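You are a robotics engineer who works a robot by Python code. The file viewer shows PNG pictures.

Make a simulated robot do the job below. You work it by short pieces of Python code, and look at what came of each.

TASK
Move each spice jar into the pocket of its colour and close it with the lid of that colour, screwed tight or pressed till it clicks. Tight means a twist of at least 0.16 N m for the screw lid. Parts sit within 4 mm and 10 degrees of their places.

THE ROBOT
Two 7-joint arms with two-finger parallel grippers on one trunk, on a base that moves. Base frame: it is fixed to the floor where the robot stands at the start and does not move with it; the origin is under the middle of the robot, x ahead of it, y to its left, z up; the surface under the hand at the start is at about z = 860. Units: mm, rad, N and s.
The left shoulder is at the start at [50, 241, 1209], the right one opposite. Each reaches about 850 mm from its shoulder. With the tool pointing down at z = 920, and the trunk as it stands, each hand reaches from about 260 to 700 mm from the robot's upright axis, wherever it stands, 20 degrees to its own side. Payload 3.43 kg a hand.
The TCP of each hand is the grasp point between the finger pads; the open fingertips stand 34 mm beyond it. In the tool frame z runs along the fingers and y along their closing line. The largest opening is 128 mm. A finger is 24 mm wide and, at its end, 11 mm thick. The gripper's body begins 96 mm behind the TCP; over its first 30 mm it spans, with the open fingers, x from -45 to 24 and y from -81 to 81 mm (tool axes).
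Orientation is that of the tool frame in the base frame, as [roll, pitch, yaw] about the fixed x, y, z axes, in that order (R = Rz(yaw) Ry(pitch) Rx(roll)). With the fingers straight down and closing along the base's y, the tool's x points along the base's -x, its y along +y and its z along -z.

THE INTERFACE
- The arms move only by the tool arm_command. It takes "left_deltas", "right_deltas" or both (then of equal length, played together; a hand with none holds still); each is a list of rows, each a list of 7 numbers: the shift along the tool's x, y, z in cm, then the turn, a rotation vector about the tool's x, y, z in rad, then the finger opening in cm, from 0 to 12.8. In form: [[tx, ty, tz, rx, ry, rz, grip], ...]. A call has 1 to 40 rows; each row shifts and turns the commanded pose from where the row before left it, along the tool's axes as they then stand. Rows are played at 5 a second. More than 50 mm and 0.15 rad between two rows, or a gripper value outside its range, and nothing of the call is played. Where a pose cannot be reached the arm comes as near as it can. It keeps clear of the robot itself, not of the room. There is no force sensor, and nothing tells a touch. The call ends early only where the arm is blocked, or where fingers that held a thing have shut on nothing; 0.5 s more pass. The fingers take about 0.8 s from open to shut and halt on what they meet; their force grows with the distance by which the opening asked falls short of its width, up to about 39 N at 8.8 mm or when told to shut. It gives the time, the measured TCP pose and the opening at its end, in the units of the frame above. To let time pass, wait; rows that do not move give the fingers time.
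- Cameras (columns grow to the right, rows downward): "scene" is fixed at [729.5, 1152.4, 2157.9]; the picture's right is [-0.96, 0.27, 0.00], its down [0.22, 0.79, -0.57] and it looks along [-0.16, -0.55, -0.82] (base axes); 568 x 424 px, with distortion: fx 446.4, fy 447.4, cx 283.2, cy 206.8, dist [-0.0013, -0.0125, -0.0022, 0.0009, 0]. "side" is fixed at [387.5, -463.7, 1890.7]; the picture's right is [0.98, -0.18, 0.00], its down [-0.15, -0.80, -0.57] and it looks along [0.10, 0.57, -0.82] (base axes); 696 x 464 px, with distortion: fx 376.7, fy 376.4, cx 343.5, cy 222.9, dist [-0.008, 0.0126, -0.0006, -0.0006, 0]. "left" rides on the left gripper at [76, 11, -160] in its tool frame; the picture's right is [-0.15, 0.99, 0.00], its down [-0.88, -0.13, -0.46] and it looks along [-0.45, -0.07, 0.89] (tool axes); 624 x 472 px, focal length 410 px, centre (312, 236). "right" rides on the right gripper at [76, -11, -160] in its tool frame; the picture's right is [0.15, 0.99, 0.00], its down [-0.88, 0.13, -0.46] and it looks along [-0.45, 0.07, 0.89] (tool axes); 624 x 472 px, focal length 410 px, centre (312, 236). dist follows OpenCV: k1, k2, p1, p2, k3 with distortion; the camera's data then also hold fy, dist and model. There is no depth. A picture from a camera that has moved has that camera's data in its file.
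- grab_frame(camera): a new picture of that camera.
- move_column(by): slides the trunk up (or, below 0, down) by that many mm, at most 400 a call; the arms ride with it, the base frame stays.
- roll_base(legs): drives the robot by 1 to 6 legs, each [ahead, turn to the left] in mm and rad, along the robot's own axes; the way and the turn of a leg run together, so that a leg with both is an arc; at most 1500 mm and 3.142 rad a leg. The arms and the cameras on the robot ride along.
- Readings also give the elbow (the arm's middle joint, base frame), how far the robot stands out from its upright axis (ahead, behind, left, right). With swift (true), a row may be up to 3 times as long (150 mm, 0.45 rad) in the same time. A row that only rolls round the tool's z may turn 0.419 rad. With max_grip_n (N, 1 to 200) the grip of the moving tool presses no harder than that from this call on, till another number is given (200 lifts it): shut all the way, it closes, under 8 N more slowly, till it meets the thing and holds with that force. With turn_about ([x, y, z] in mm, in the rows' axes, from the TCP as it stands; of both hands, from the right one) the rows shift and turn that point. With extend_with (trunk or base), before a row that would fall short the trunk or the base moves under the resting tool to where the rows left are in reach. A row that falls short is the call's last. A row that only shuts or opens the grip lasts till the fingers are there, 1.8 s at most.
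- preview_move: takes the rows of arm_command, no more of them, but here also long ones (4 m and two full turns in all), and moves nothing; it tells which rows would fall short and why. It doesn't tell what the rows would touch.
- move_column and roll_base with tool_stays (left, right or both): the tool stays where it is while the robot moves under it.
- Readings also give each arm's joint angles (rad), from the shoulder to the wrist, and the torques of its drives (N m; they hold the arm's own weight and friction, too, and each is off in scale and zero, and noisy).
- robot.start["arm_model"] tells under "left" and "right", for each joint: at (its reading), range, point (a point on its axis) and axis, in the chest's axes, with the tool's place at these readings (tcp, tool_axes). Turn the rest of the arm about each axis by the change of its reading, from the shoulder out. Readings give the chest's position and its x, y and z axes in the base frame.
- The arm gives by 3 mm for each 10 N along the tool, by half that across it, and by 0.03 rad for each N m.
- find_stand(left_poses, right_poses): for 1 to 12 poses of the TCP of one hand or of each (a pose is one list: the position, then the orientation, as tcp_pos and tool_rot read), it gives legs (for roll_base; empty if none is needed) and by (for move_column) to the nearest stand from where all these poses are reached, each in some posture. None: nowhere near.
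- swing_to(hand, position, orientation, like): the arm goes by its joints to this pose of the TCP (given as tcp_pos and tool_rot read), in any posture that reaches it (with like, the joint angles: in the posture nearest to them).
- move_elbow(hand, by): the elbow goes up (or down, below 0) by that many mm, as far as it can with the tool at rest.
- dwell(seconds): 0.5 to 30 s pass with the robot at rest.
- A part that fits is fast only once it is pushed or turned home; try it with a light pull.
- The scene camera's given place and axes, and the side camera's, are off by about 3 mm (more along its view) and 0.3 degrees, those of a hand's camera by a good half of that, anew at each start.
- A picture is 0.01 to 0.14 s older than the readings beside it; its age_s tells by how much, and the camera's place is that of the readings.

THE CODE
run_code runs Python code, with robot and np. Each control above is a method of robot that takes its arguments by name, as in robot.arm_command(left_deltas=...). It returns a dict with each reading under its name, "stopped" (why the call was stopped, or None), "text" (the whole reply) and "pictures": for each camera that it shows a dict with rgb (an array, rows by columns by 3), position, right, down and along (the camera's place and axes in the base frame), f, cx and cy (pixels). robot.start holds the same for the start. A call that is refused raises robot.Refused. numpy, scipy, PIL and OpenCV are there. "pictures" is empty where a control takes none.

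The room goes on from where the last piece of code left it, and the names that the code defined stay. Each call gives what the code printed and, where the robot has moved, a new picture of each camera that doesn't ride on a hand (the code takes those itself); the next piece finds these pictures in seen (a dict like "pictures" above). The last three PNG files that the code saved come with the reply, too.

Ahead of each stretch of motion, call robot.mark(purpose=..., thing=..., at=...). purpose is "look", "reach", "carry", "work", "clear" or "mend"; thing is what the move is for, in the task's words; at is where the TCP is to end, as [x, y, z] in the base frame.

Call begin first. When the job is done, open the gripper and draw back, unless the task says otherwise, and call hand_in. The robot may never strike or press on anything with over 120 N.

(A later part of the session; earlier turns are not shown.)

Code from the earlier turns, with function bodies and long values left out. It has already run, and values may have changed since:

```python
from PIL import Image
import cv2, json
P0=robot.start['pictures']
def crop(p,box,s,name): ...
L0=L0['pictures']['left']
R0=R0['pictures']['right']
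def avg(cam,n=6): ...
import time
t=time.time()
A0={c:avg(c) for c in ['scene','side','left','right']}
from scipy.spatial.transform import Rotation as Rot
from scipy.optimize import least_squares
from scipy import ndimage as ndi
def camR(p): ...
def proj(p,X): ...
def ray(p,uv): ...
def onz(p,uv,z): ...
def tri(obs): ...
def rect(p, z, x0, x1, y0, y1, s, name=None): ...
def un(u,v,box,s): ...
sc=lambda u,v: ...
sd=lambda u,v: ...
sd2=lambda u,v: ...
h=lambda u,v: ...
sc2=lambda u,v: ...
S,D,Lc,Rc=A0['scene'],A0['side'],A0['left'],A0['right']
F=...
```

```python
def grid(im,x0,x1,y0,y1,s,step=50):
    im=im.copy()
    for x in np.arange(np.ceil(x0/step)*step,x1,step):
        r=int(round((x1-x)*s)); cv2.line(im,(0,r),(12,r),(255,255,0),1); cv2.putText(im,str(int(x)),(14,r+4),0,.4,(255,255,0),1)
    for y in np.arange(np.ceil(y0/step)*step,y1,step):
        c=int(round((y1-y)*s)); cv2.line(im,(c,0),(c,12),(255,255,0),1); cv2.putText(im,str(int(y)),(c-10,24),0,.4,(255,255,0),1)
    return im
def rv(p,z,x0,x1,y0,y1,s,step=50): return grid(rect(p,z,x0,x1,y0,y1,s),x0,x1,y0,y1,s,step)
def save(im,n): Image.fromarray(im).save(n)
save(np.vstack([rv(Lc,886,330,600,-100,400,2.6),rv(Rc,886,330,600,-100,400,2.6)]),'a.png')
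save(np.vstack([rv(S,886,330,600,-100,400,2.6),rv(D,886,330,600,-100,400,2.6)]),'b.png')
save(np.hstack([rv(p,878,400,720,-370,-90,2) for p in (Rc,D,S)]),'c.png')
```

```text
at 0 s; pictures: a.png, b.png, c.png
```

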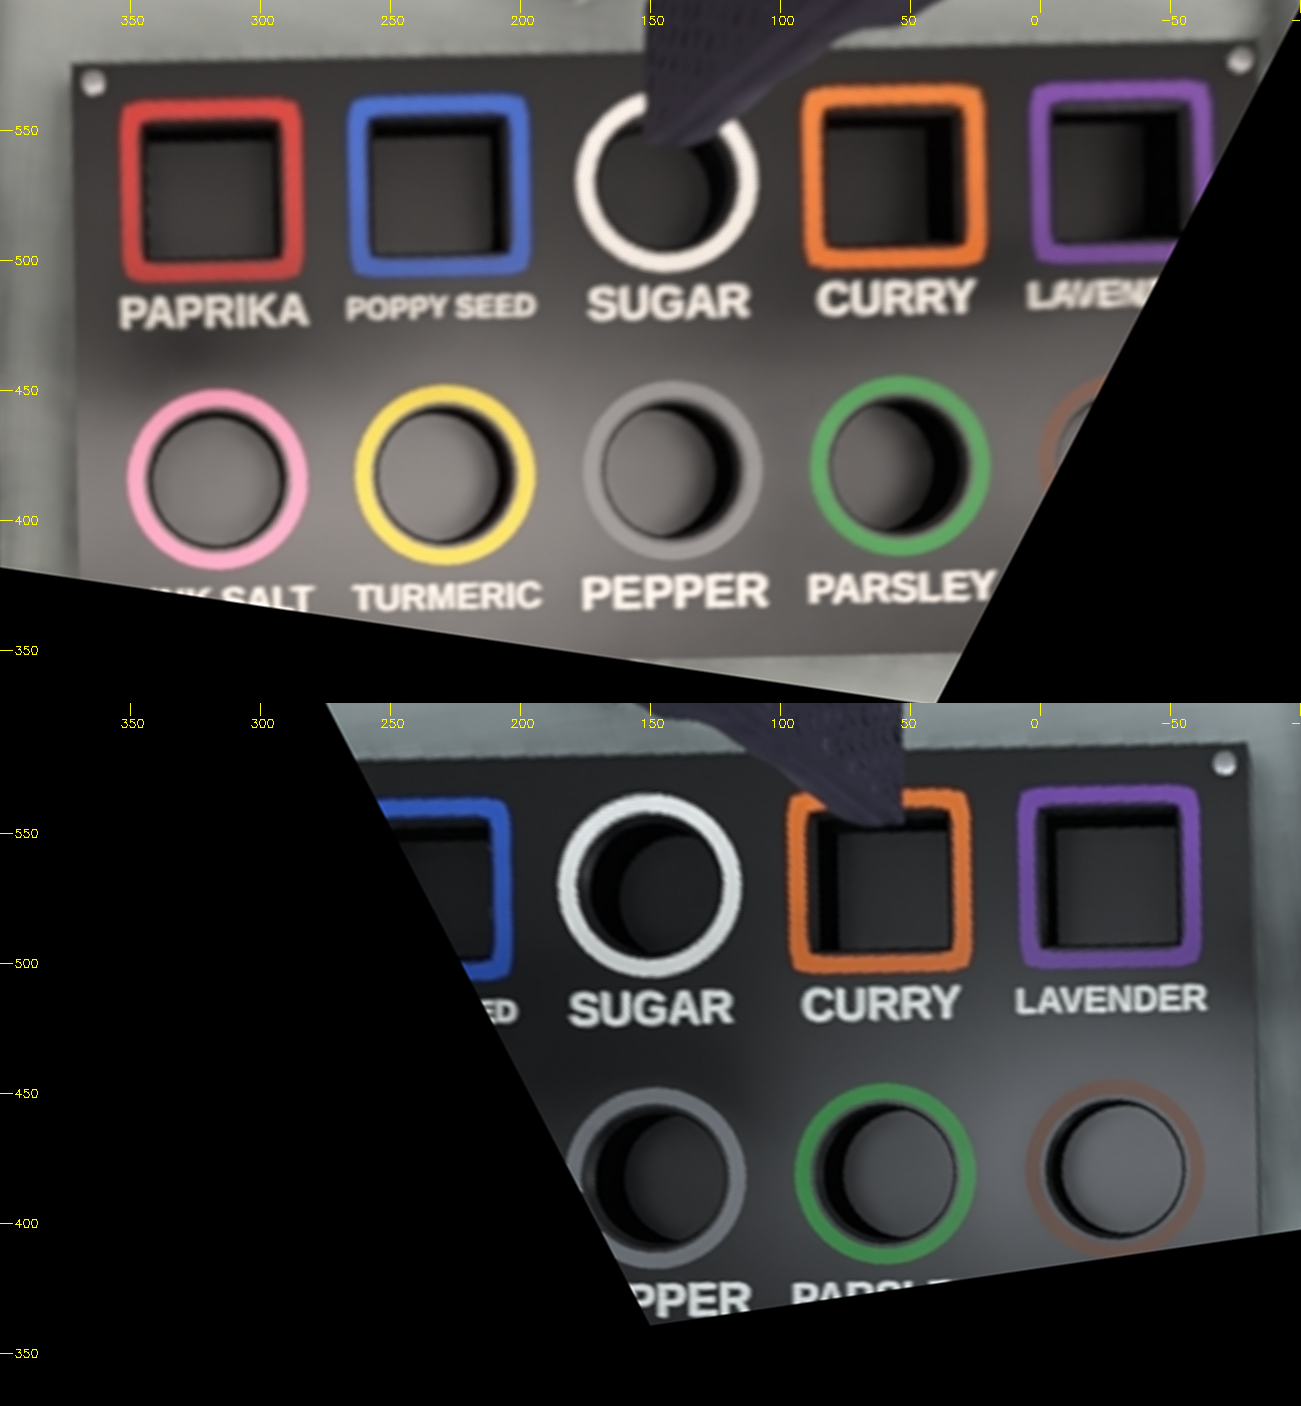

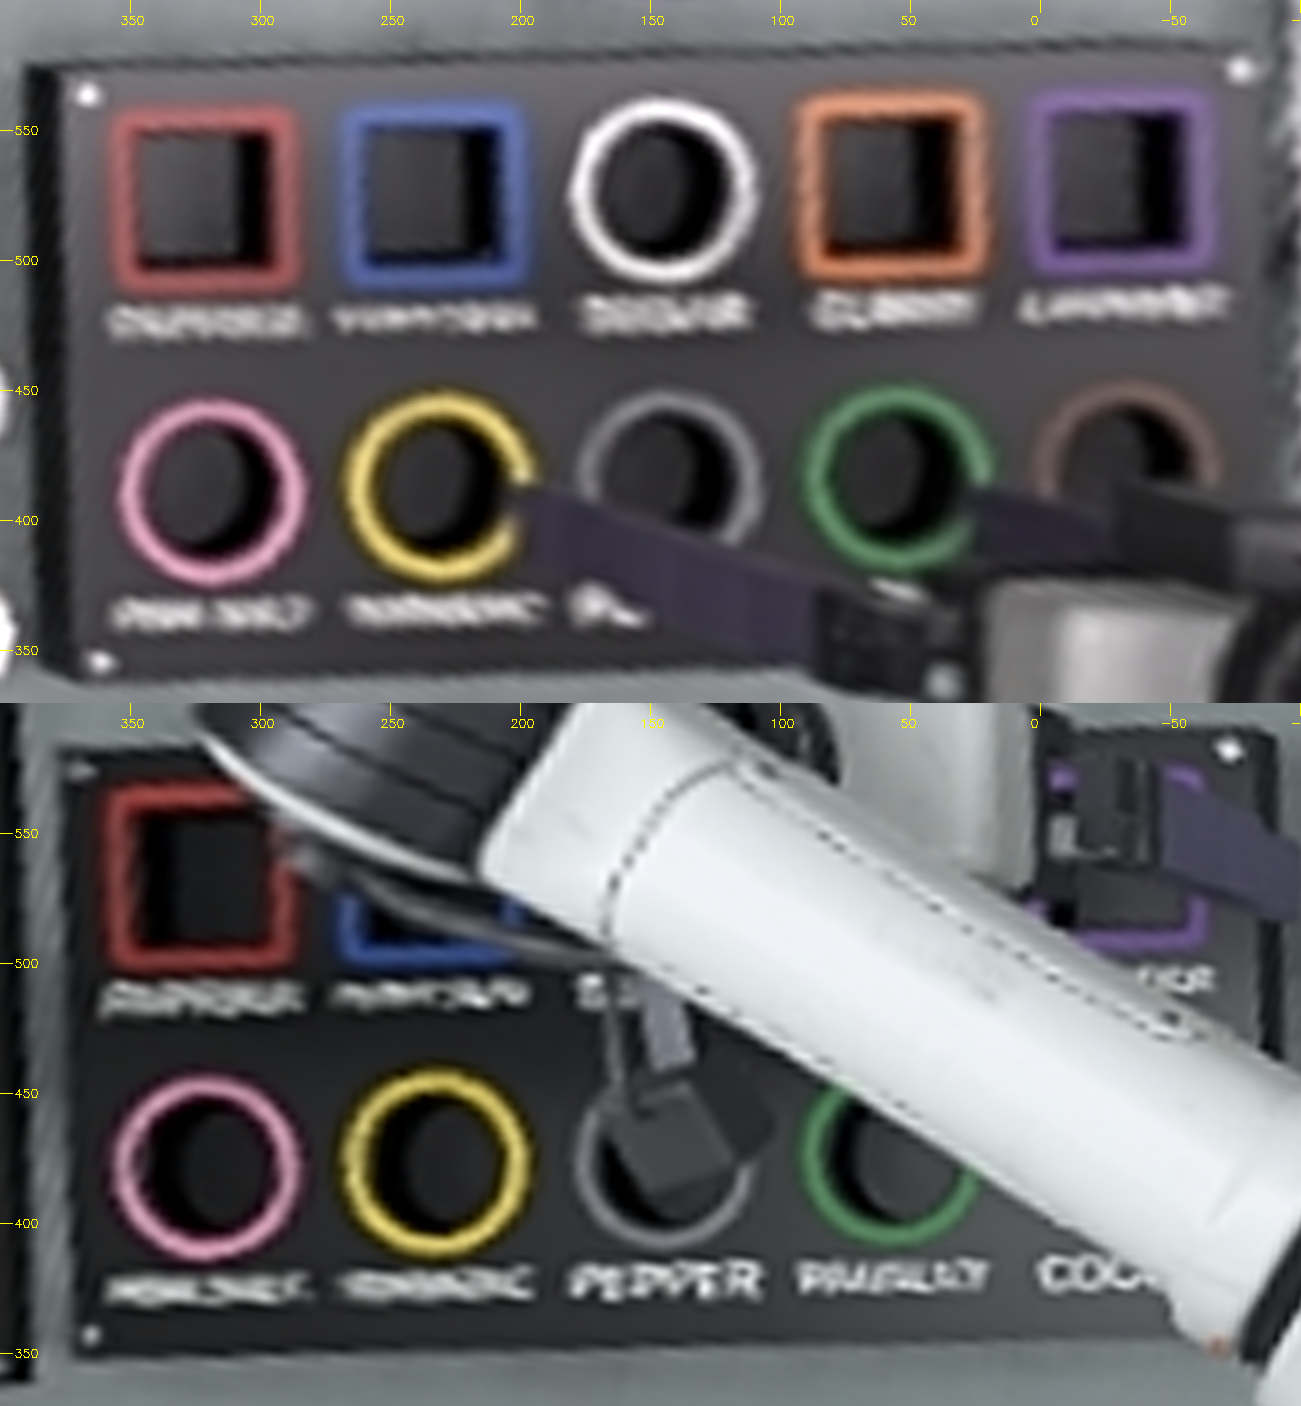

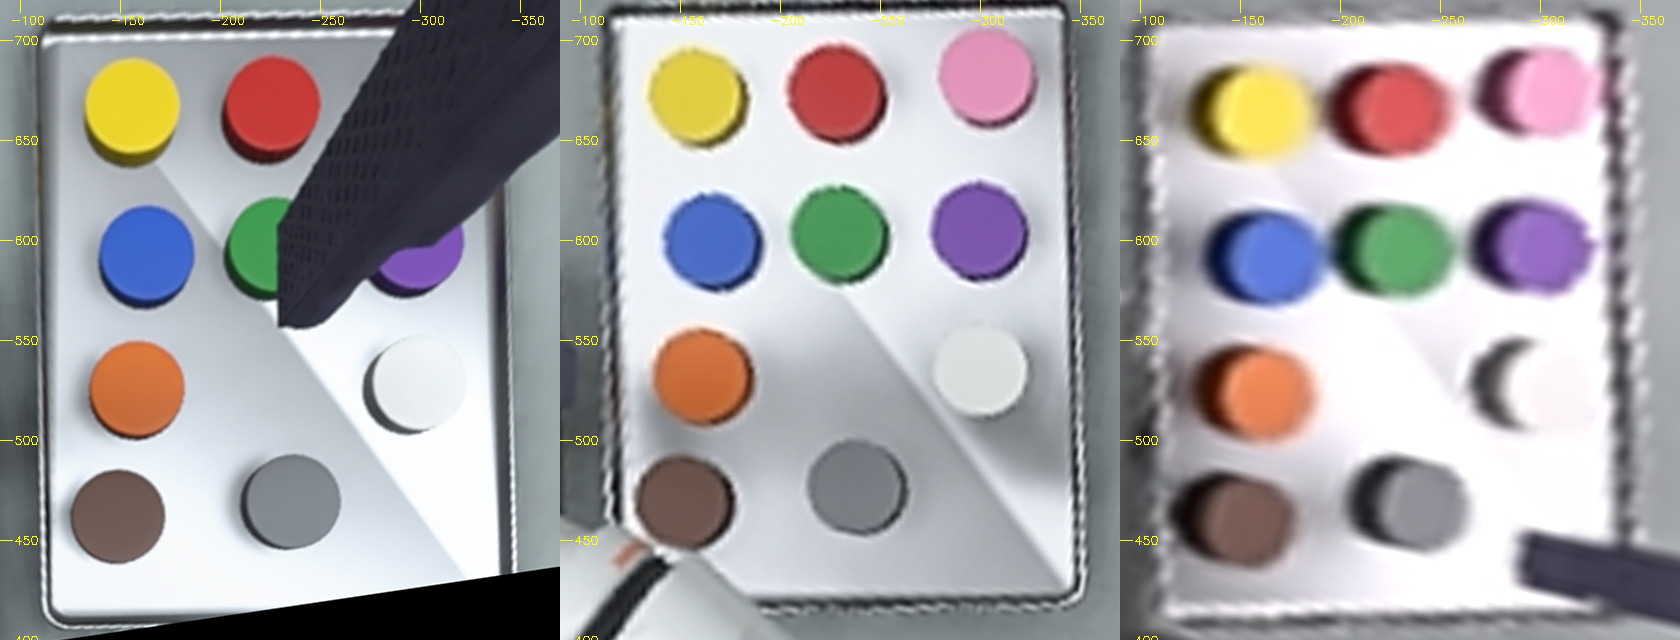

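```python
crop(S,(270,0,470,424),3.5,'a.png');crop(D,(30,150,330,464),4,'b.png')
print('table edge',onz(D,[[264.5,120.5],[307,463],[285,290]],860),onz(S,[[399,338],[277,69],[163,411]],860))
J0=dict(purple=(637.6,166),red=(720,658.7),orange=(797.7,772.8),blue=(471.5,752))
rows=[]
for p in (S,D):
    rows.append(np.hstack([rect(p,935,x-55,x+55,y-70,y+70,3) for k,(x,y) in J0.items()]))
save(np.vstack(rows),'c.png')
dn=[np.pi,0,np.pi]
def fs(**k):
    try:
        r=robot.find_stand(**k); print(r['text'])
    except Exception as e: print('E',e)
fs(left_poses=[[798,773,950]+dn])
fs(left_poses=[[798,773,950]+dn,[531,58,950]+dn])
fs(left_poses=[[720,659,950]+dn,[533,-27,950]+dn],right_poses=[[678,-303,900]+dn,[528,319,990]+dn,[417,316,990]+dn])
fs(left_poses=[[850,240,950]+dn],right_poses=[[850,-240,950]+dn])
fs(left_poses=[[780,240,950]+dn],right_poses=[[780,-240,950]+dn])
fs(left_poses=[[730,240,950]+dn],right_poses=[[730,-240,950]+dn])
```

```text
table edge [[ 292.02  816.08  860.  ]
 [ 312.86 -404.44  860.  ]
 [ 303.71   39.65  860.  ]] [[ 281.09  824.51  860.  ]
 [ 298.39 -460.63  860.  ]
 [ 976.2   834.26  860.  ]]
legs: [[0.0, 1.429], [530.3, 0.0], [0.0, -1.953]]
by: 0.0
legs: [[0.0, 1.429], [530.3, 0.0], [0.0, -3.0]]
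by: 0.0
legs: None
by: None
legs: None
by: None
legs: [[150.0, 0.0]]
by: 0.0
legs: [[150.0, 0.0]]
by: 0.0
at 0 s; pictures: scene, side, a.png, b.png, c.png
```

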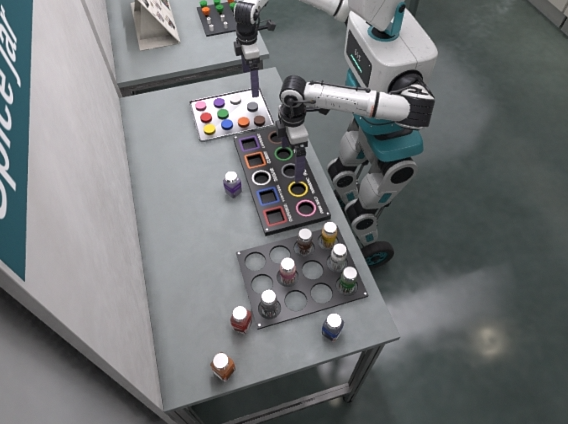

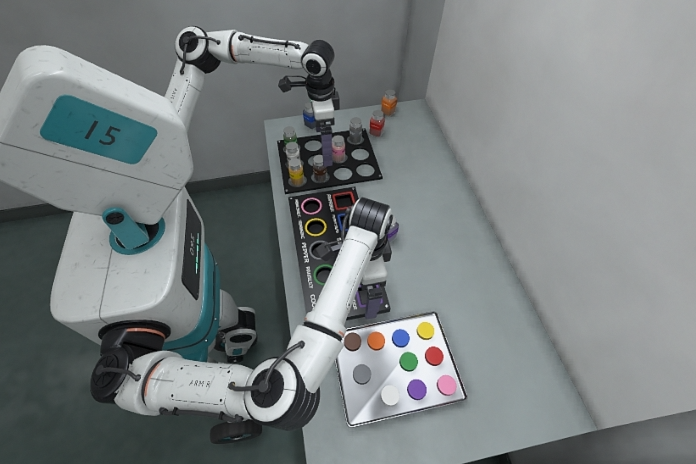

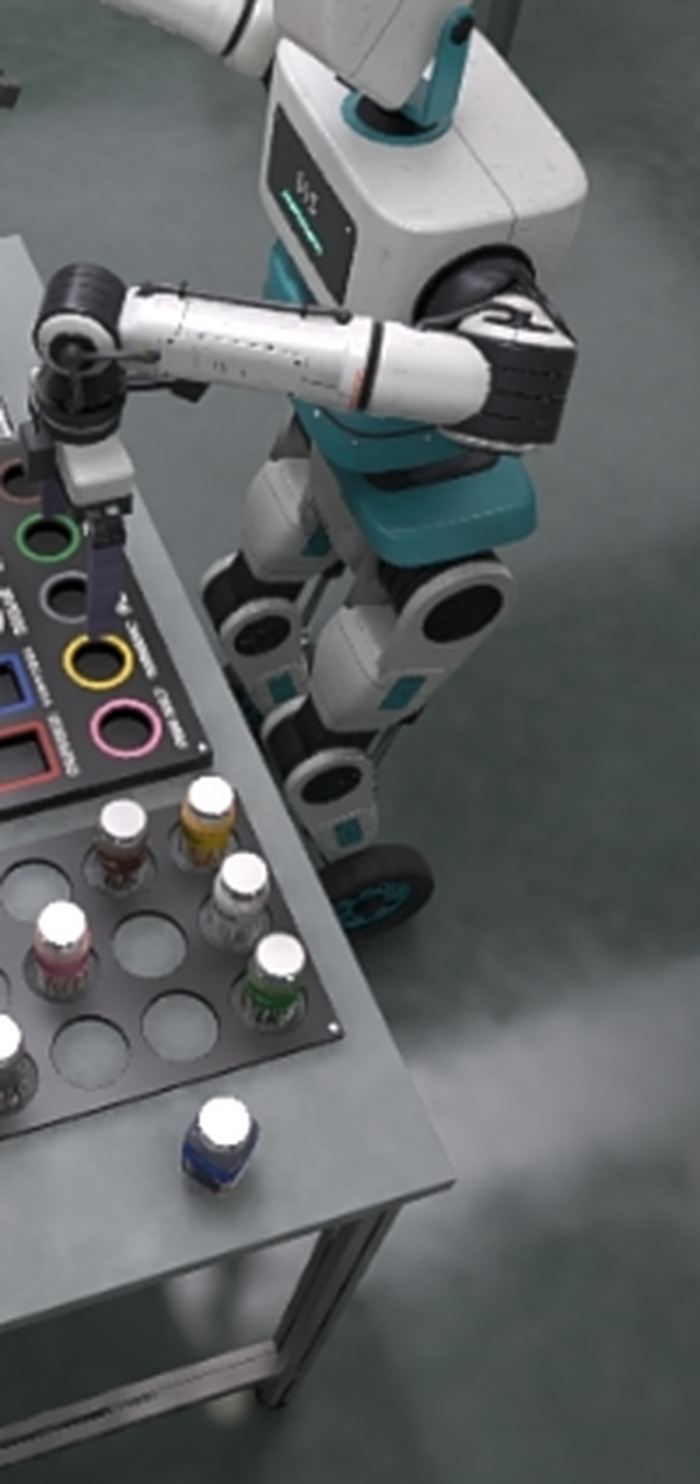

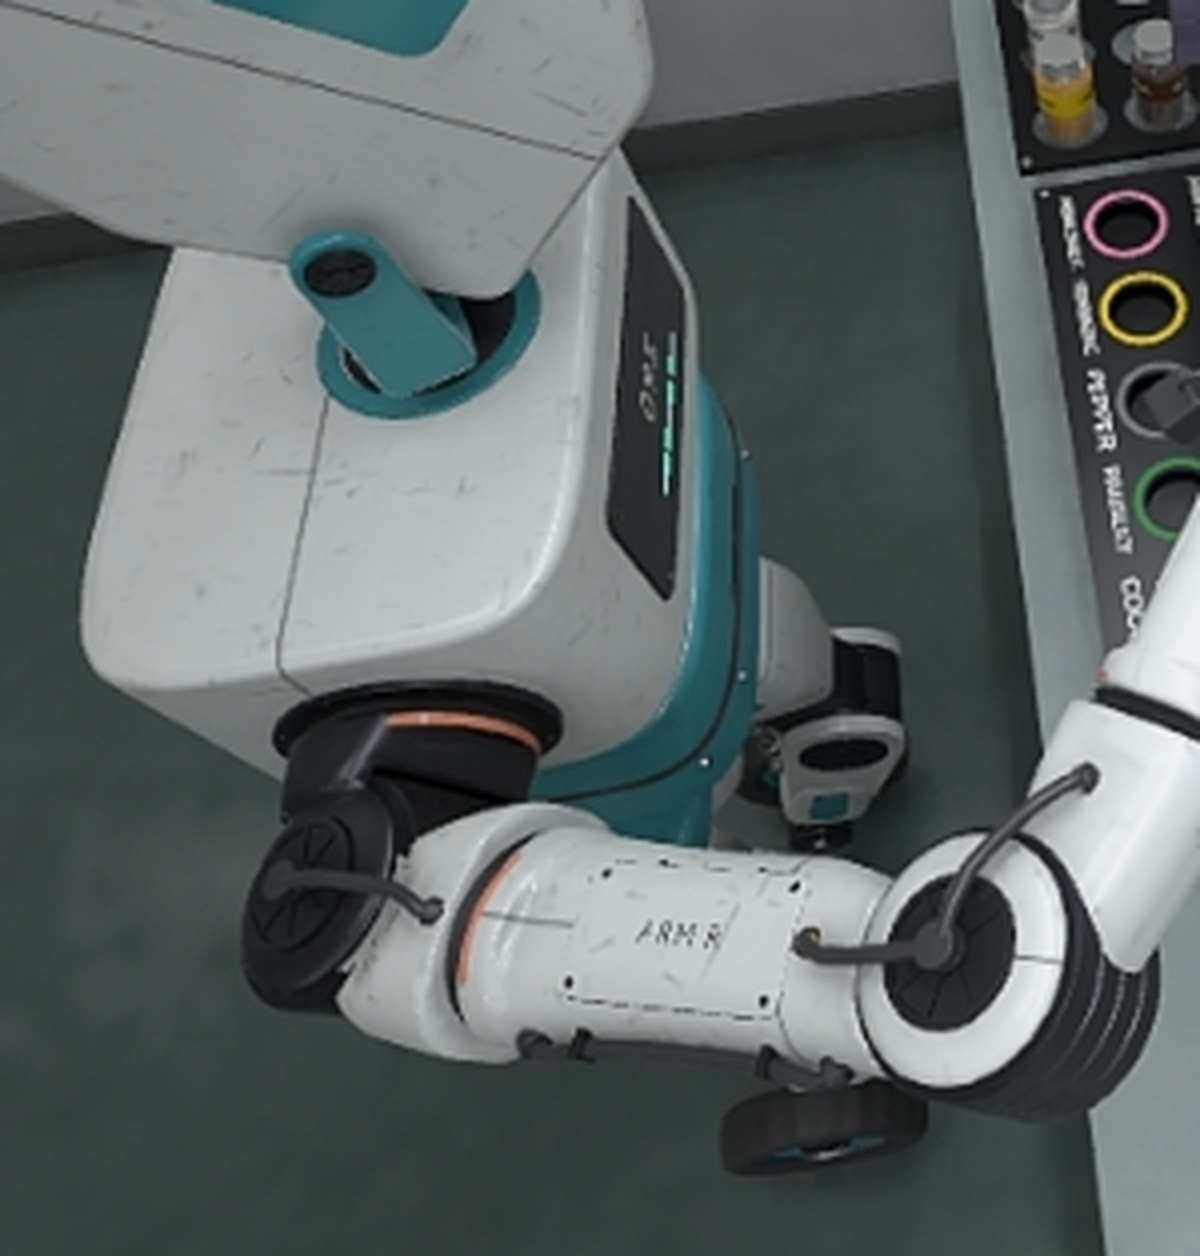

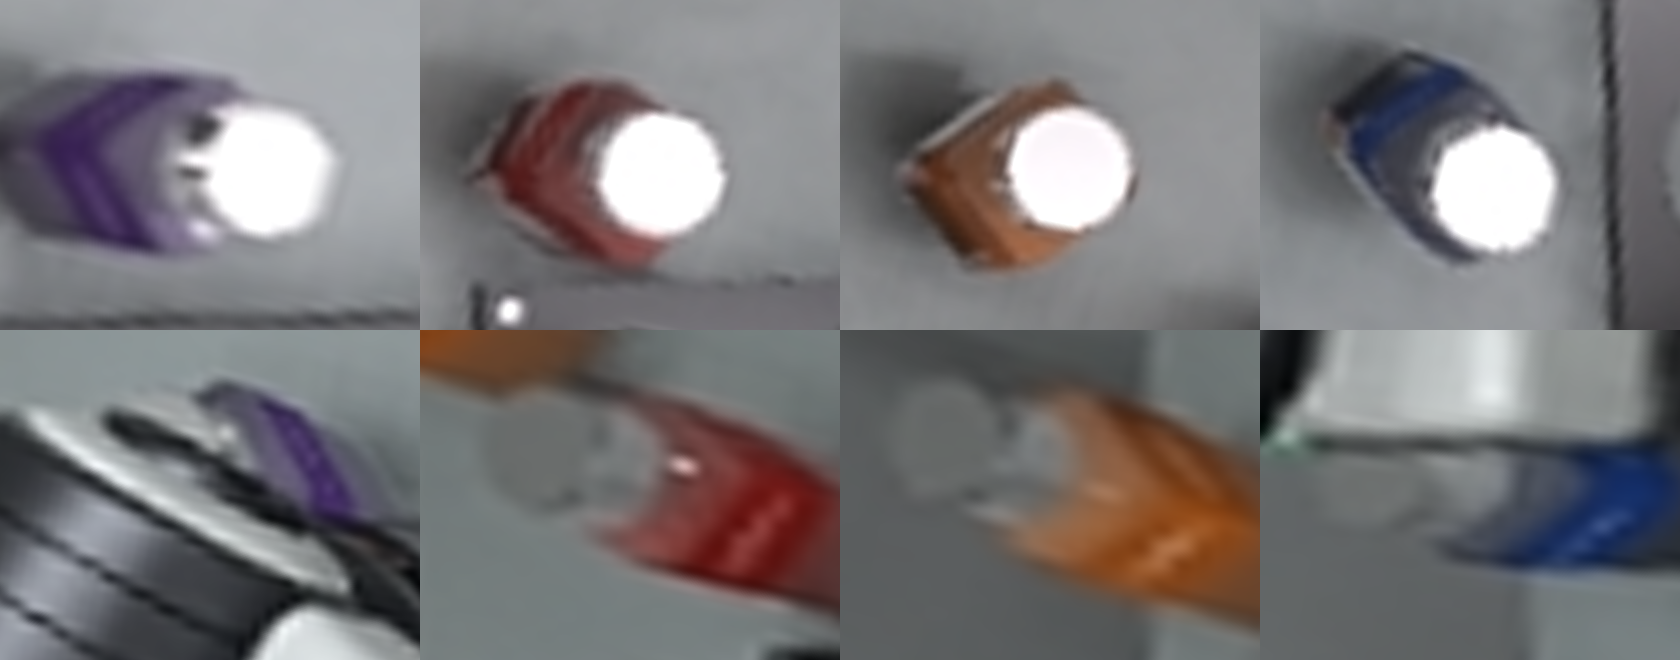

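```python
def samp(p,X):
    uv=proj(p,X); im=p.get('f32'); 
    if im is None: im=p['f32']=p['rgb'].astype(np.float32)
    H,W=im.shape[:2]
    ok=(uv[...,0]>1)&(uv[...,0]<W-2)&(uv[...,1]>1)&(uv[...,1]<H-2)&(((X-p['position'])@p['along'])>20)
    v=np.stack([ndi.map_coordinates(im[...,c],[uv[...,1],uv[...,0]],order=1,mode='nearest') for c in range(3)],-1)
    return v,ok
def outline(shape,r,yaw=0,n=96):
    if shape=='o':
        a=np.arange(n)*2*np.pi/n; N=np.c_[np.cos(a),np.sin(a)]; return N*r,N
    Ps=[];Ns=[]
    for k in range(4):
        a=yaw+k*np.pi/2; nn=np.array([np.cos(a),np.sin(a)]); tt=np.array([-nn[1],nn[0]])
        for s in np.linspace(-.72*r,.72*r,n//4): Ps.append(nn*r+tt*s);Ns.append(nn)
    return np.array(Ps),np.array(Ns)
rng=np.random.default_rng(0)
def fitshape(p,c,z,r,shape='o',yaw=0,w=6,inner=True,fixr=False,tol=None,mask=None,its=3):
    # finds the edge where the colour just inside the outline ends
    c=np.array(c[:2],float)
    mmpx=((np.r_[c,z]-p['position'])@p['along'])/p['f']
    if mmpx<.05: return None
    tol=tol or max(.35,.4*mmpx)
    for it in range(its):
        Pp,N=outline(shape,r,yaw); ww=w if it==0 else max(2.2,1.3*mmpx)
        s=np.arange(-ww-1,ww+1.01,.1)
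        XY=c+Pp[:,None]+N[:,None]*s[None,:,None]
        v,ok=samp(p,np.concatenate([XY,np.full(XY.shape[:2]+(1,),z)],-1))
        g=ndi.gaussian_filter1d(v,max(3,5*mmpx),axis=1,order=1)*10
        if inner=='bright': G=np.linalg.norm(g,axis=-1)*(g.min(-1)<-np.abs(g.max(-1)))
        else: G=np.linalg.norm(g,axis=-1)
        G[:,:10]=0;G[:,-10:]=0
        i=G.argmax(1); e=s[i]; good=ok.all(1)&(G.max(1)*mmpx>2.5)&(i>10)&(i<len(s)-11)
        if mask is not None: good&=mask(N)
        if good.sum()<12: return None
        A=np.c_[N,np.ones(len(N))] if not fixr else N
        idx=np.where(good)[0];best=None
        for t in range(150):
            j=rng.choice(idx,A.shape[1],replace=False)
            if abs(np.linalg.det(A[j]))<.15: continue
            x=np.linalg.solve(A[j],e[j])
            if not fixr and abs(x[2])>2.5: continue
            inl=good&(np.abs(A@x-e)<tol)
            if best is None or inl.sum()>best.sum(): best=inl
        if best is None: return None
        for t in range(3):
            x=np.linalg.lstsq(A[best],e[best],rcond=None)[0]; best=good&(np.abs(A@x-e)<tol)
        if best.sum()<8: return None
        pts=c+Pp+N*e[:,None]
        c=c+x[:2]; r=r+(0 if fixr else x[2])
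    return dict(c=c,r=r,z=z,frac=best.mean(),rms=float(np.std((A@x-e)[best])),uv=proj(p,np.r_[c,z]),euv=proj(p,np.c_[pts[best],np.full(best.sum(),z)]),N=N[best])
PK=dict(red=(1,2),blue=(1,1),white=(1,0),orange=(1,-1),purple=(1,-2),pink=(-1,2),yellow=(-1,1),grey=(-1,0),green=(-1,-1),brown=(-1,-2))
SQ=['red','blue','orange','purple']
rack=np.array([474,145.5,890,0.019,55,86.6])
def pocket(k,rk=None):
    rk=rack if rk is None else rk
    i,j=PK[k]; a=rk[3]; u,v=i*rk[4],j*rk[5]
    return np.array([rk[0]+u*np.cos(a)-v*np.sin(a),rk[1]+u*np.sin(a)+v*np.cos(a),rk[2]])
LID=dict(yellow=(667,-156),red=(668,-226),pink=(677,-301),blue=(594,-163),green=(598,-227),purple=(600,-298),orange=(526,-158),white=(529,-298),brown=(462,-149),grey=(469,-237))
JAR={k:tri(F[k])[0][:2] for k in PK}
OB0={}
for cn,p in A0.items():
    off={'side':np.array([6,0]),'scene':np.array([-3,0])}.get(cn,np.zeros(2))
    for k in PK:
        for kind,c,z,r,sh,inn in (('P',pocket(k)[:2],890,34.8,'s' if k in SQ else 'o','bright'),('L',LID[k],878,23.4,'o',True),('J',JAR[k],959,20,'o',True)):
            f=fitshape(p,np.array(c)+off,z,r,sh,rack[3],w=4,inner=inn)
            if f and f['frac']>.45:
                OB0[cn,kind,k]=f; print(cn,kind,k,f['c'],'r %.2f frac %.2f rms %.2f'%(f['r'],f['frac'],f['rms']))
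```

```text
scene P red [524.3  324.05] r 35.42 frac 1.00 rms 0.53
scene L red [ 665.23 -230.96] r 23.30 frac 0.81 rms 0.73
scene J red [717.11 658.51] r 19.98 frac 1.00 rms 0.42
scene P blue [526.02 236.16] r 35.66 frac 1.00 rms 0.50
scene L blue [ 590.53 -168.11] r 23.67 frac 0.68 rms 0.66
scene J blue [468.71 752.07] r 20.00 frac 0.99 rms 0.48
scene P white [527.42 148.12] r 35.36 frac 1.00 rms 0.54
scene L white [ 524.23 -303.06] r 21.91 frac 0.70 rms 0.73
scene J white [375.83 542.74] r 20.14 frac 0.98 rms 0.52
scene P orange [529.7   60.51] r 35.23 frac 0.99 rms 0.67
scene L orange [ 522.72 -164.28] r 22.95 frac 0.84 rms 0.53
scene J orange [795.28 774.19] r 19.77 frac 1.00 rms 0.32
scene P purple [531.58 -26.61] r 35.47 frac 0.90 rms 0.64
scene L purple [ 595.74 -302.24] r 23.15 frac 0.82 rms 0.83
scene J purple [637.19 166.78] r 20.44 frac 0.89 rms 0.49
scene P pink [411.85 321.21] r 35.08 frac 1.00 rms 0.38
scene L pink [ 674.16 -306.87] r 23.06 frac 0.68 rms 0.79
scene J pink [543.8  546.38] r 20.38 frac 1.00 rms 0.48
scene P yellow [413.83 233.68] r 35.28 frac 0.95 rms 0.40
scene L yellow [ 663.58 -160.51] r 23.30 frac 0.79 rms 0.68
scene J yellow [377.3  458.37] r 20.04 frac 0.98 rms 0.42
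scene P grey [415.56 145.86] r 35.31 frac 0.69 rms 0.67
scene L grey [ 466.49 -242.33] r 22.45 frac 0.86 rms 0.64
scene J grey [626.22 632.54] r 20.50 frac 1.00 rms 0.40
scene P green [417.44  58.03] r 35.16 frac 0.96 rms 0.67
scene L green [ 590.73 -225.89] r 29.55 frac 0.58 rms 0.81
scene J green [373.79 626.68] r 20.02 frac 0.96 rms 0.32
scene P brown [420.27 -29.34] r 34.94 frac 0.75 rms 0.76
scene L brown [ 458.68 -154.52] r 22.93 frac 0.86 rms 0.65
scene J brown [461.53 460.46] r 19.83 frac 1.00 rms 0.39
side P red [533.   320.19] r 34.99 frac 0.82 rms 0.52
side L red [ 672.59 -228.5 ] r 24.99 frac 0.85 rms 0.60
side J red [726.32 658.07] r 21.06 frac 0.88 rms 0.71
side L blue [ 598.76 -166.71] r 24.81 frac 0.86 rms 0.54
side J blue [475.06 753.99] r 15.95 frac 0.69 rms 0.80
side P white [537.09 146.32] r 39.10 frac 0.50 rms 0.64
side L white [ 535.22 -300.18] r 22.76 frac 0.89 rms 0.39
side J white [386.5  541.79] r 21.38 frac 0.75 rms 0.57
side L orange [ 531.56 -161.67] r 25.02 frac 0.94 rms 0.50
side J orange [806.63 776.13] r 18.24 frac 0.67 rms 0.69
side L purple [ 604.   -299.67] r 24.68 frac 0.93 rms 0.43
side J purple [643.46 166.56] r 20.83 frac 0.59 rms 0.62
side P pink [421.12 317.58] r 34.97 frac 1.00 rms 0.38
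side L pink [ 683.13 -302.11] r 23.26 frac 0.90 rms 0.42
side J pink [552.4  544.22] r 22.10 frac 0.74 rms 0.73
side P yellow [423.   229.93] r 34.86 frac 0.99 rms 0.39
side L yellow [ 672.91 -157.06] r 22.85 frac 0.82 rms 0.39
side J yellow [387.33 461.06] r 20.53 frac 0.57 rms 0.72
side P grey [424.79 142.16] r 34.62 frac 0.65 rms 0.44
side L grey [ 476.01 -238.69] r 24.77 frac 0.89 rms 0.51
side J grey [635.04 630.11] r 21.43 frac 0.76 rms 0.65
side P green [426.36  54.63] r 34.42 frac 0.60 rms 0.35
side L green [ 602.58 -230.  ] r 24.83 frac 0.81 rms 0.47
side J green [384.14 625.52] r 21.31 frac 0.75 rms 0.59
side L brown [ 469.09 -152.37] r 24.82 frac 0.81 rms 0.54
side J brown [471.19 461.76] r 19.35 frac 0.71 rms 0.57
left P red [525.8  318.79] r 34.52 frac 1.00 rms 0.06
left P blue [527.57 232.1 ] r 34.40 frac 1.00 rms 0.08
left P white [529.31 145.34] r 34.65 frac 0.83 rms 0.09
left P orange [531.02  58.65] r 34.65 frac 1.00 rms 0.07
left P purple [532.81 -28.03] r 34.44 frac 0.78 rms 0.11
left J purple [639.16 165.06] r 18.88 frac 0.74 rms 0.19
left P pink [415.57 316.65] r 34.25 frac 1.00 rms 0.08
left J pink [547.4  540.94] r 19.81 frac 0.58 rms 0.16
left P yellow [417.26 229.92] r 34.28 frac 1.00 rms 0.08
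left P grey [418.99 143.09] r 34.10 frac 1.00 rms 0.09
left P green [420.72  56.44] r 34.25 frac 1.00 rms 0.08
left J brown [465.67 456.61] r 19.79 frac 0.92 rms 0.15
right L red [ 668.35 -226.4 ] r 23.42 frac 0.85 rms 0.13
right P blue [527.03 235.14] r 34.69 frac 0.46 rms 0.10
right L blue [ 593.78 -163.42] r 23.52 frac 0.78 rms 0.16
right P white [528.81 147.64] r 34.85 frac 1.00 rms 0.09
right L white [ 529.26 -299.78] r 23.65 frac 0.76 rms 0.18
right P orange [530.56  60.09] r 34.69 frac 0.85 rms 0.10
right L orange [ 524.75 -158.46] r 24.67 frac 0.70 rms 0.21
right P purple [532.23 -27.46] r 34.53 frac 1.00 rms 0.12
right L yellow [ 667.17 -156.08] r 23.43 frac 0.99 rms 0.17
right P grey [417.43 145.59] r 34.52 frac 0.75 rms 0.09
right L grey [ 469.55 -236.69] r 23.46 frac 0.77 rms 0.13
right P green [419.13  57.99] r 34.45 frac 1.00 rms 0.09
right L green [ 598.13 -227.75] r 23.39 frac 0.59 rms 0.16
right L brown [ 461.82 -148.59] r 23.64 frac 0.96 rms 0.20
at 0 s; pictures: none, as the robot has not moved
```

```python
AM=robot.start['arm_model']
def fk(hand,q,full=False):
    m=AM[hand];R=np.eye(3);t=np.zeros(3);pts=[];ax=[]
    for i in range(7):
        a=np.array(m['axis'][i]);a=a/np.linalg.norm(a);pp=np.array(m['point'][i])
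        pts.append(R@pp+t);ax.append(R@a)
        Ri=Rot.from_rotvec(a*(q[i]-m['at'][i])).as_matrix()
        t=R@(pp-Ri@pp)+t;R=R@Ri
    X=R@np.array(m['tcp'])+t;Rt=R@np.array(m['tool_axes']).T
    return (X,Rt,np.array(pts),np.array(ax)) if full else (X,Rt)
RD=np.diag([-1.,1,-1])
def Rz(a): return Rot.from_euler('z',a).as_matrix()
def ori(yaw,tilt=0): # degrees; yaw 0: camera towards the robot; tilt: fingers lean away from the camera side
    return Rz(np.radians(yaw))@Rot.from_euler('y',-np.radians(tilt)).as_matrix()@RD
def ik(hand,X,R,stand,q0,cz=1209):
    Rb=Rz(stand[2]);Xc=Rb.T@(np.array(X,float)-[stand[0],stand[1],cz]);Rc_=Rb.T@R
    lo,hi=np.array(AM[hand]['range']).T
    def f(q):
        x,r=fk(hand,q);return np.r_[x-Xc,200*Rot.from_matrix(Rc_.T@r).as_rotvec(),1.0*(q-q0)]
    s=least_squares(f,np.clip(q0,lo+.06,hi-.06),bounds=(lo+.05,hi-.05));return s.x,np.linalg.norm(s.fun[:6])
st=(120,205,0)
qL=np.array(AM['left']['at']);qR=np.array(AM['right']['at'])
T=[('left','j orange',[798,773,940],ori(31,35)),('left','j orange up',[798,773,1070],ori(31,35)),('left','p orange',[531,59,945],ori(1,35)),('left','p orange',[531,59,945],ori(-89,35)),('left','j red',[720,659,945],ori(48)),('left','j red',[720,659,945],ori(-42)),('left','j red up',[720,659,1070],ori(48)),('left','j blue',[471,752,945],ori(30))]
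T+=[('left','j '+k,list(JAR[k])+[945],ori(0)) for k in ['grey','pink','brown','yellow','white','green','purple']]
T+=[('left','p '+k,list(pocket(k)[:2])+[950],ori(0)) for k in PK]
T+=[('right','p '+k,list(pocket(k)[:2])+[990],ori(0)) for k in PK]
T+=[('right','l '+k,list(LID[k])+[900],ori(0)) for k in PK]
for hd,n,X,R in T:
    q,e=ik(hd,X,R,st,qL if hd=='left' else qR); print(hd,n,q,'%.1f'%e)
```

```text
left j orange [-1.1   2.52  0.1   1.09  2.21 -0.32  0.69] 31.7
left j orange up [-1.1   2.41  0.63  0.82  1.95 -0.85  0.53] 0.0
left p orange [-1.1   2.52  1.03  2.33  0.98 -0.65  1.88] 208.0
left p orange [-1.1   2.52  0.92  2.18  1.77 -0.25 -0.19] 155.4
left j red [-1.1   2.52  0.35  1.03  2.46 -1.01  0.77] 27.1
left j red [-1.1   2.52  0.35  1.03  2.46 -1.01 -0.8 ] 27.2
left j red up [-1.1   2.52  0.71  0.73  2.24 -1.47  0.76] 9.3
left j blue [-0.8   1.48  0.77  1.71  1.51 -1.55  0.6 ] 0.0
left j grey [-1.07  2.24  0.66  1.38  2.   -1.16  0.24] 0.0
left j pink [-0.9   2.17  0.6   1.89  1.82 -1.11  0.68] 0.0
left j brown [-0.88  2.21  0.66  2.26  1.69 -1.08  1.12] 0.0
left j yellow [-0.72  2.18  0.48  2.46  1.68 -1.04  1.2 ] 16.6
left j white [-0.79  1.49  0.69  2.46  1.47 -1.55  0.84] 4.3
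left j green [-0.95  1.23  0.96  2.33  1.41 -1.69  0.47] 0.0
left j purple [-1.1   2.52  0.98  1.96  1.78 -0.68  1.2 ] 158.7
left p red [-1.1   2.52  0.97  2.05  1.78 -1.03  1.27] 29.3
left p blue [-1.1   2.52  1.01  2.11  1.75 -0.88  1.35] 83.4
left p white [-1.1   2.52  1.04  2.15  1.72 -0.73  1.41] 142.1
left p orange [-1.1   2.52  1.06  2.18  1.7  -0.61  1.47] 205.3
left p purple [-1.1   2.52  1.09  2.2   1.68 -0.51  1.51] 272.4
left p pink [-1.1   2.52  1.02  2.37  1.66 -1.07  1.62] 16.3
left p yellow [-1.1   2.52  1.06  2.37  1.67 -0.91  1.63] 72.5
left p grey [-1.1   2.52  1.08  2.36  1.67 -0.75  1.64] 132.5
left p green [-1.1   2.52  1.1   2.36  1.66 -0.62  1.66] 196.6
left p brown [-1.1   2.52  1.12  2.36  1.65 -0.52  1.68] 264.5
right p red [ 1.76 -0.14 -1.73  1.34 -1.34  1.43 -1.7 ] 0.0
right p blue [ 1.77  0.14 -1.74  1.63 -1.38  1.42 -1.68] 0.0
right p white [ 1.78  0.41 -1.75  1.83 -1.41  1.43 -1.75] 0.0
right p orange [ 1.79  0.68 -1.77  1.96 -1.44  1.45 -1.89] 0.0
right p purple [ 1.81  0.94 -1.8   2.   -1.46  1.48 -2.1 ] 0.0
right p pink [ 1.81 -0.14 -1.71  1.71 -1.35  1.38 -1.33] 0.0
right p yellow [ 1.81  0.14 -1.71  1.99 -1.4   1.38 -1.32] 0.0
right p grey [ 1.81  0.44 -1.73  2.22 -1.43  1.4  -1.39] 0.0
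right p green [ 1.82  0.78 -1.76  2.36 -1.45  1.44 -1.58] 0.0
right p brown [ 1.84  1.13 -1.79  2.42 -1.48  1.5  -1.87] 0.0
right l red [ 1.58  0.9  -1.86  1.12 -1.44  1.33 -2.94] 0.0
right l blue [ 1.65  1.06 -1.91  1.62 -1.54  1.3  -2.59] 0.0
right l white [ 1.69  1.4  -1.93  1.62 -1.56  1.32 -2.93] 0.0
right l orange [ 1.68  1.24 -1.94  1.92 -1.63  1.31 -2.47] 0.0
right l purple [ 1.52  1.19 -1.73  1.35 -1.57  1.35 -2.95] 7.8
right l pink [ 1.52  0.97 -1.76  1.07 -1.57  1.32 -2.95] 27.6
right l yellow [ 1.6   0.84 -1.86  1.26 -1.47  1.32 -2.73] 0.0
right l grey [ 1.69  1.54 -1.93  1.98 -1.67  1.34 -2.69] 0.0
right l green [ 1.65  1.13 -1.91  1.5  -1.52  1.3  -2.79] 0.0
right l brown [ 1.68  1.4  -1.96  2.17 -1.71  1.33 -2.37] 0.0
at 0 s; pictures: none, as the robot has not moved
```

```python
qL2=np.array([1.85,1.0,-1.8,1.5,1.6,-1.45,0.4])
st0=(1,1,0)
for n,X in [('j '+k,list(JAR[k])+[z]) for k in ['green','white','yellow','brown','pink','purple'] for z in (940,1080)]+[('p '+k,list(pocket(k)[:2])+[950]) for k in PK]:
    q,e=ik('left',X,ori(0),st0,qL2); print(n,q,'%.1f'%e)
print()
for hd,n,X,R in T[:9]+T[15:23]:
    q,e=ik(hd,X,R,st,qL2); print(hd,n,q,'%.1f'%e)
qg,e=ik('left',list(JAR['green'])+[1080],ori(30),st0,qL2)
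for s in np.linspace(0,1,7):
    x,r=fk('left',qL+(qg-qL)*s); print(x+[1,1,1209],r[:,2])
# finger profile in the plane tool x=+12
tcp=np.array(robot.start['left_tcp_pos'])
for uv in [(300,795),(370,778),(420,800),(500,885),(565,925),(660,925),(760,1000),(900,1100),(1220,1320)]:
    d=ray(Lc,un(*uv,(380,0),5)); t=(tcp[0]-12-Lc['position'][0])/d[0]; print(uv,Lc['position']+t*d-tcp)
def overlay(p,curves,box,s,name=None):
    im=np.array(Image.fromarray(p['rgb']).crop(box).resize((int((box[2]-box[0])*s),int((box[3]-box[1])*s)),Image.LANCZOS))
    for C in curves:
        uv=(proj(p,C)-box[:2]+.5)*s-.5
        for u in uv:
            if np.all(np.abs(u)<5000): cv2.circle(im,(int(round(u[0])),int(round(u[1]))),1,(0,255,255),-1)
    if name: save(im,name)
    return im
def circ(c,z,r,n=60): return np.c_[outline('o',r,0,n)[0]+np.array(c[:2]),np.full(n,z)]
def sqr(c,z,r,yaw,n=60):
    P=[]
    for k in range(4):
        a=yaw+k*np.pi/2; nn=np.array([np.cos(a),np.sin(a)]); tt=np.array([-nn[1],nn[0]])
        P+=[np.r_[np.array(c[:2])+nn*r+tt*s,z] for s in np.linspace(-r,r,n//4)]
    return np.array(P)
c=OB0['left','J','pink']['c']
overlay(Lc,[circ(c,959,19.8),circ(c,942,19.8),circ(c,932,23.5),circ(c,860,23.5)],(470,100,600,210),8,'a.png')
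c=OB0['left','J','purple']['c']
overlay(Lc,[circ(c,959,19.8),circ(c,942,19.8),sqr(c,932,23.5,np.radians(35)),sqr(c,860,23.5,np.radians(35))],(160,220,260,320),9,'b.png')
c=OB0['right','P','purple']['c'];c2=OB0['right','P','green']['c']
overlay(Rc,[sqr(c,890,26,.02),sqr(c,866,25,.02),circ(c2,890,26),circ(c2,866,25)],(330,0,560,210),6,'c.png');
```

```text
j green [ 1.76  1.51 -1.89  1.32  1.61 -1.45 -0.19] 0.0
j green [ 2.02  1.46 -1.72  1.26  1.53 -1.86 -0.21] 0.0
j white [ 1.77  1.53 -1.88  1.63  1.57 -1.46  0.09] 0.0
j white [ 2.    1.48 -1.7   1.57  1.61 -1.87  0.09] 0.0
j yellow [ 1.77  1.48 -1.89  1.86  1.55 -1.45  0.37] 0.0
j yellow [ 2.01  1.44 -1.71  1.8   1.7  -1.84  0.38] 0.0
j brown [ 1.73  1.21 -1.88  1.53  1.63 -1.41  0.3 ] 0.0
j brown [ 1.97  1.18 -1.77  1.47  1.7  -1.76  0.29] 0.0
j pink [ 1.6   0.91 -1.79  0.77  1.73 -1.45 -0.16] 0.0
j pink [ 1.86  0.86 -1.78  0.67  1.68 -1.73 -0.2 ] 0.0
j purple [ 1.57  0.18 -1.74  0.63  1.71 -1.47  0.45] 0.0
j purple [ 1.78  0.12 -1.7   0.5   1.76 -1.71  0.38] 0.0
p red [ 1.7   0.86 -1.84  1.46  1.67 -1.41  0.58] 0.0
p blue [ 1.69  0.69 -1.82  1.48  1.68 -1.41  0.77] 0.0
p white [ 1.67  0.49 -1.8   1.42  1.69 -1.41  0.92] 0.0
p orange [ 1.65  0.25 -1.78  1.28  1.7  -1.42  1.01] 0.0
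p purple [ 1.62 -0.02 -1.75  1.02  1.71 -1.44  1.02] 0.0
p pink [ 1.76  1.14 -1.88  1.96  1.59 -1.42  0.8 ] 0.0
p yellow [ 1.74  0.92 -1.86  1.98  1.61 -1.39  1.05] 0.0
p grey [ 1.72  0.66 -1.82  1.93  1.63 -1.38  1.24] 0.0
p green [ 1.7   0.39 -1.79  1.79  1.65 -1.38  1.37] 0.0
p brown [ 1.68  0.12 -1.77  1.57  1.68 -1.39  1.42] 0.0

left j orange [ 1.54  0.84 -1.84  0.8   1.4  -0.82  0.65] 0.0
left j orange up [ 1.78  0.86 -1.82  0.82  1.42 -1.07  0.56] 0.0
left p orange [ 1.52 -0.27 -1.76  1.59  0.94 -1.61  1.93] 0.0
left p orange [ 1.45  0.2  -1.66  1.65  1.52 -0.86 -0.13] 0.0
left j red [ 1.59  0.69 -1.78  0.66  1.74 -1.46  0.8 ] 0.0
left j red [ 1.58  0.69 -1.75  0.66  1.71 -1.47 -0.77] 0.0
left j red up [ 1.8   0.63 -1.77  0.56  1.72 -1.7   0.75] 0.0
left j blue [ 1.78  1.63 -1.86  1.71  1.55 -1.5   0.61] 0.0
left j grey [ 1.7   1.05 -1.86  1.38  1.67 -1.41  0.31] 0.0
left p red [ 1.71  0.59 -1.81  1.94  1.63 -1.38  1.33] 0.0
left p blue [ 1.7   0.31 -1.78  1.77  1.65 -1.38  1.44] 0.0
left p white [ 1.68  0.04 -1.76  1.53  1.69 -1.39  1.47] 0.0
left p orange [ 1.65 -0.25 -1.75  1.18  1.72 -1.42  1.41] 0.0
left p purple [ 1.5  -0.35 -1.57  1.06  1.49 -1.42  1.41] 36.0
left p pink [ 1.72  0.63 -1.8   2.33  1.56 -1.38  1.69] 0.0
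left p yellow [ 1.7   0.31 -1.77  2.14  1.6  -1.37  1.82] 0.0
left p grey [ 1.7   0.02 -1.75  1.88  1.64 -1.36  1.84] 0.0
[ 473.   322.9 1176.1] [ 0.  0. -1.]
[ 426.16  485.66 1229.7 ] [ 0.12  0.1  -0.99]
[ 348.35  598.64 1218.32] [ 0.15  0.08 -0.98]
[ 299.69  649.45 1154.72] [ 0.15 -0.02 -0.99]
[ 302.65  651.21 1087.59] [ 0.12 -0.12 -0.99]
[ 339.6   633.51 1057.6 ] [ 0.05 -0.13 -0.99]
[ 378.94  627.   1080.  ] [ 0.  0. -1.]
(300, 795) [-12.    60.84 -33.27]
(370, 778) [-12.    68.16 -35.38]
(420, 800) [-12.    70.25 -26.99]
(500, 885) [-12.    69.11  -3.19]
(565, 925) [-12.    70.5    7.04]
(660, 925) [-12.    76.77   9.55]
(760, 1000) [-12.    77.13  25.09]
(900, 1100) [-12.    77.87  42.16]
(1220, 1320) [-12.    79.56  69.59]
at 0 s; pictures: a.png, b.png, c.png
```

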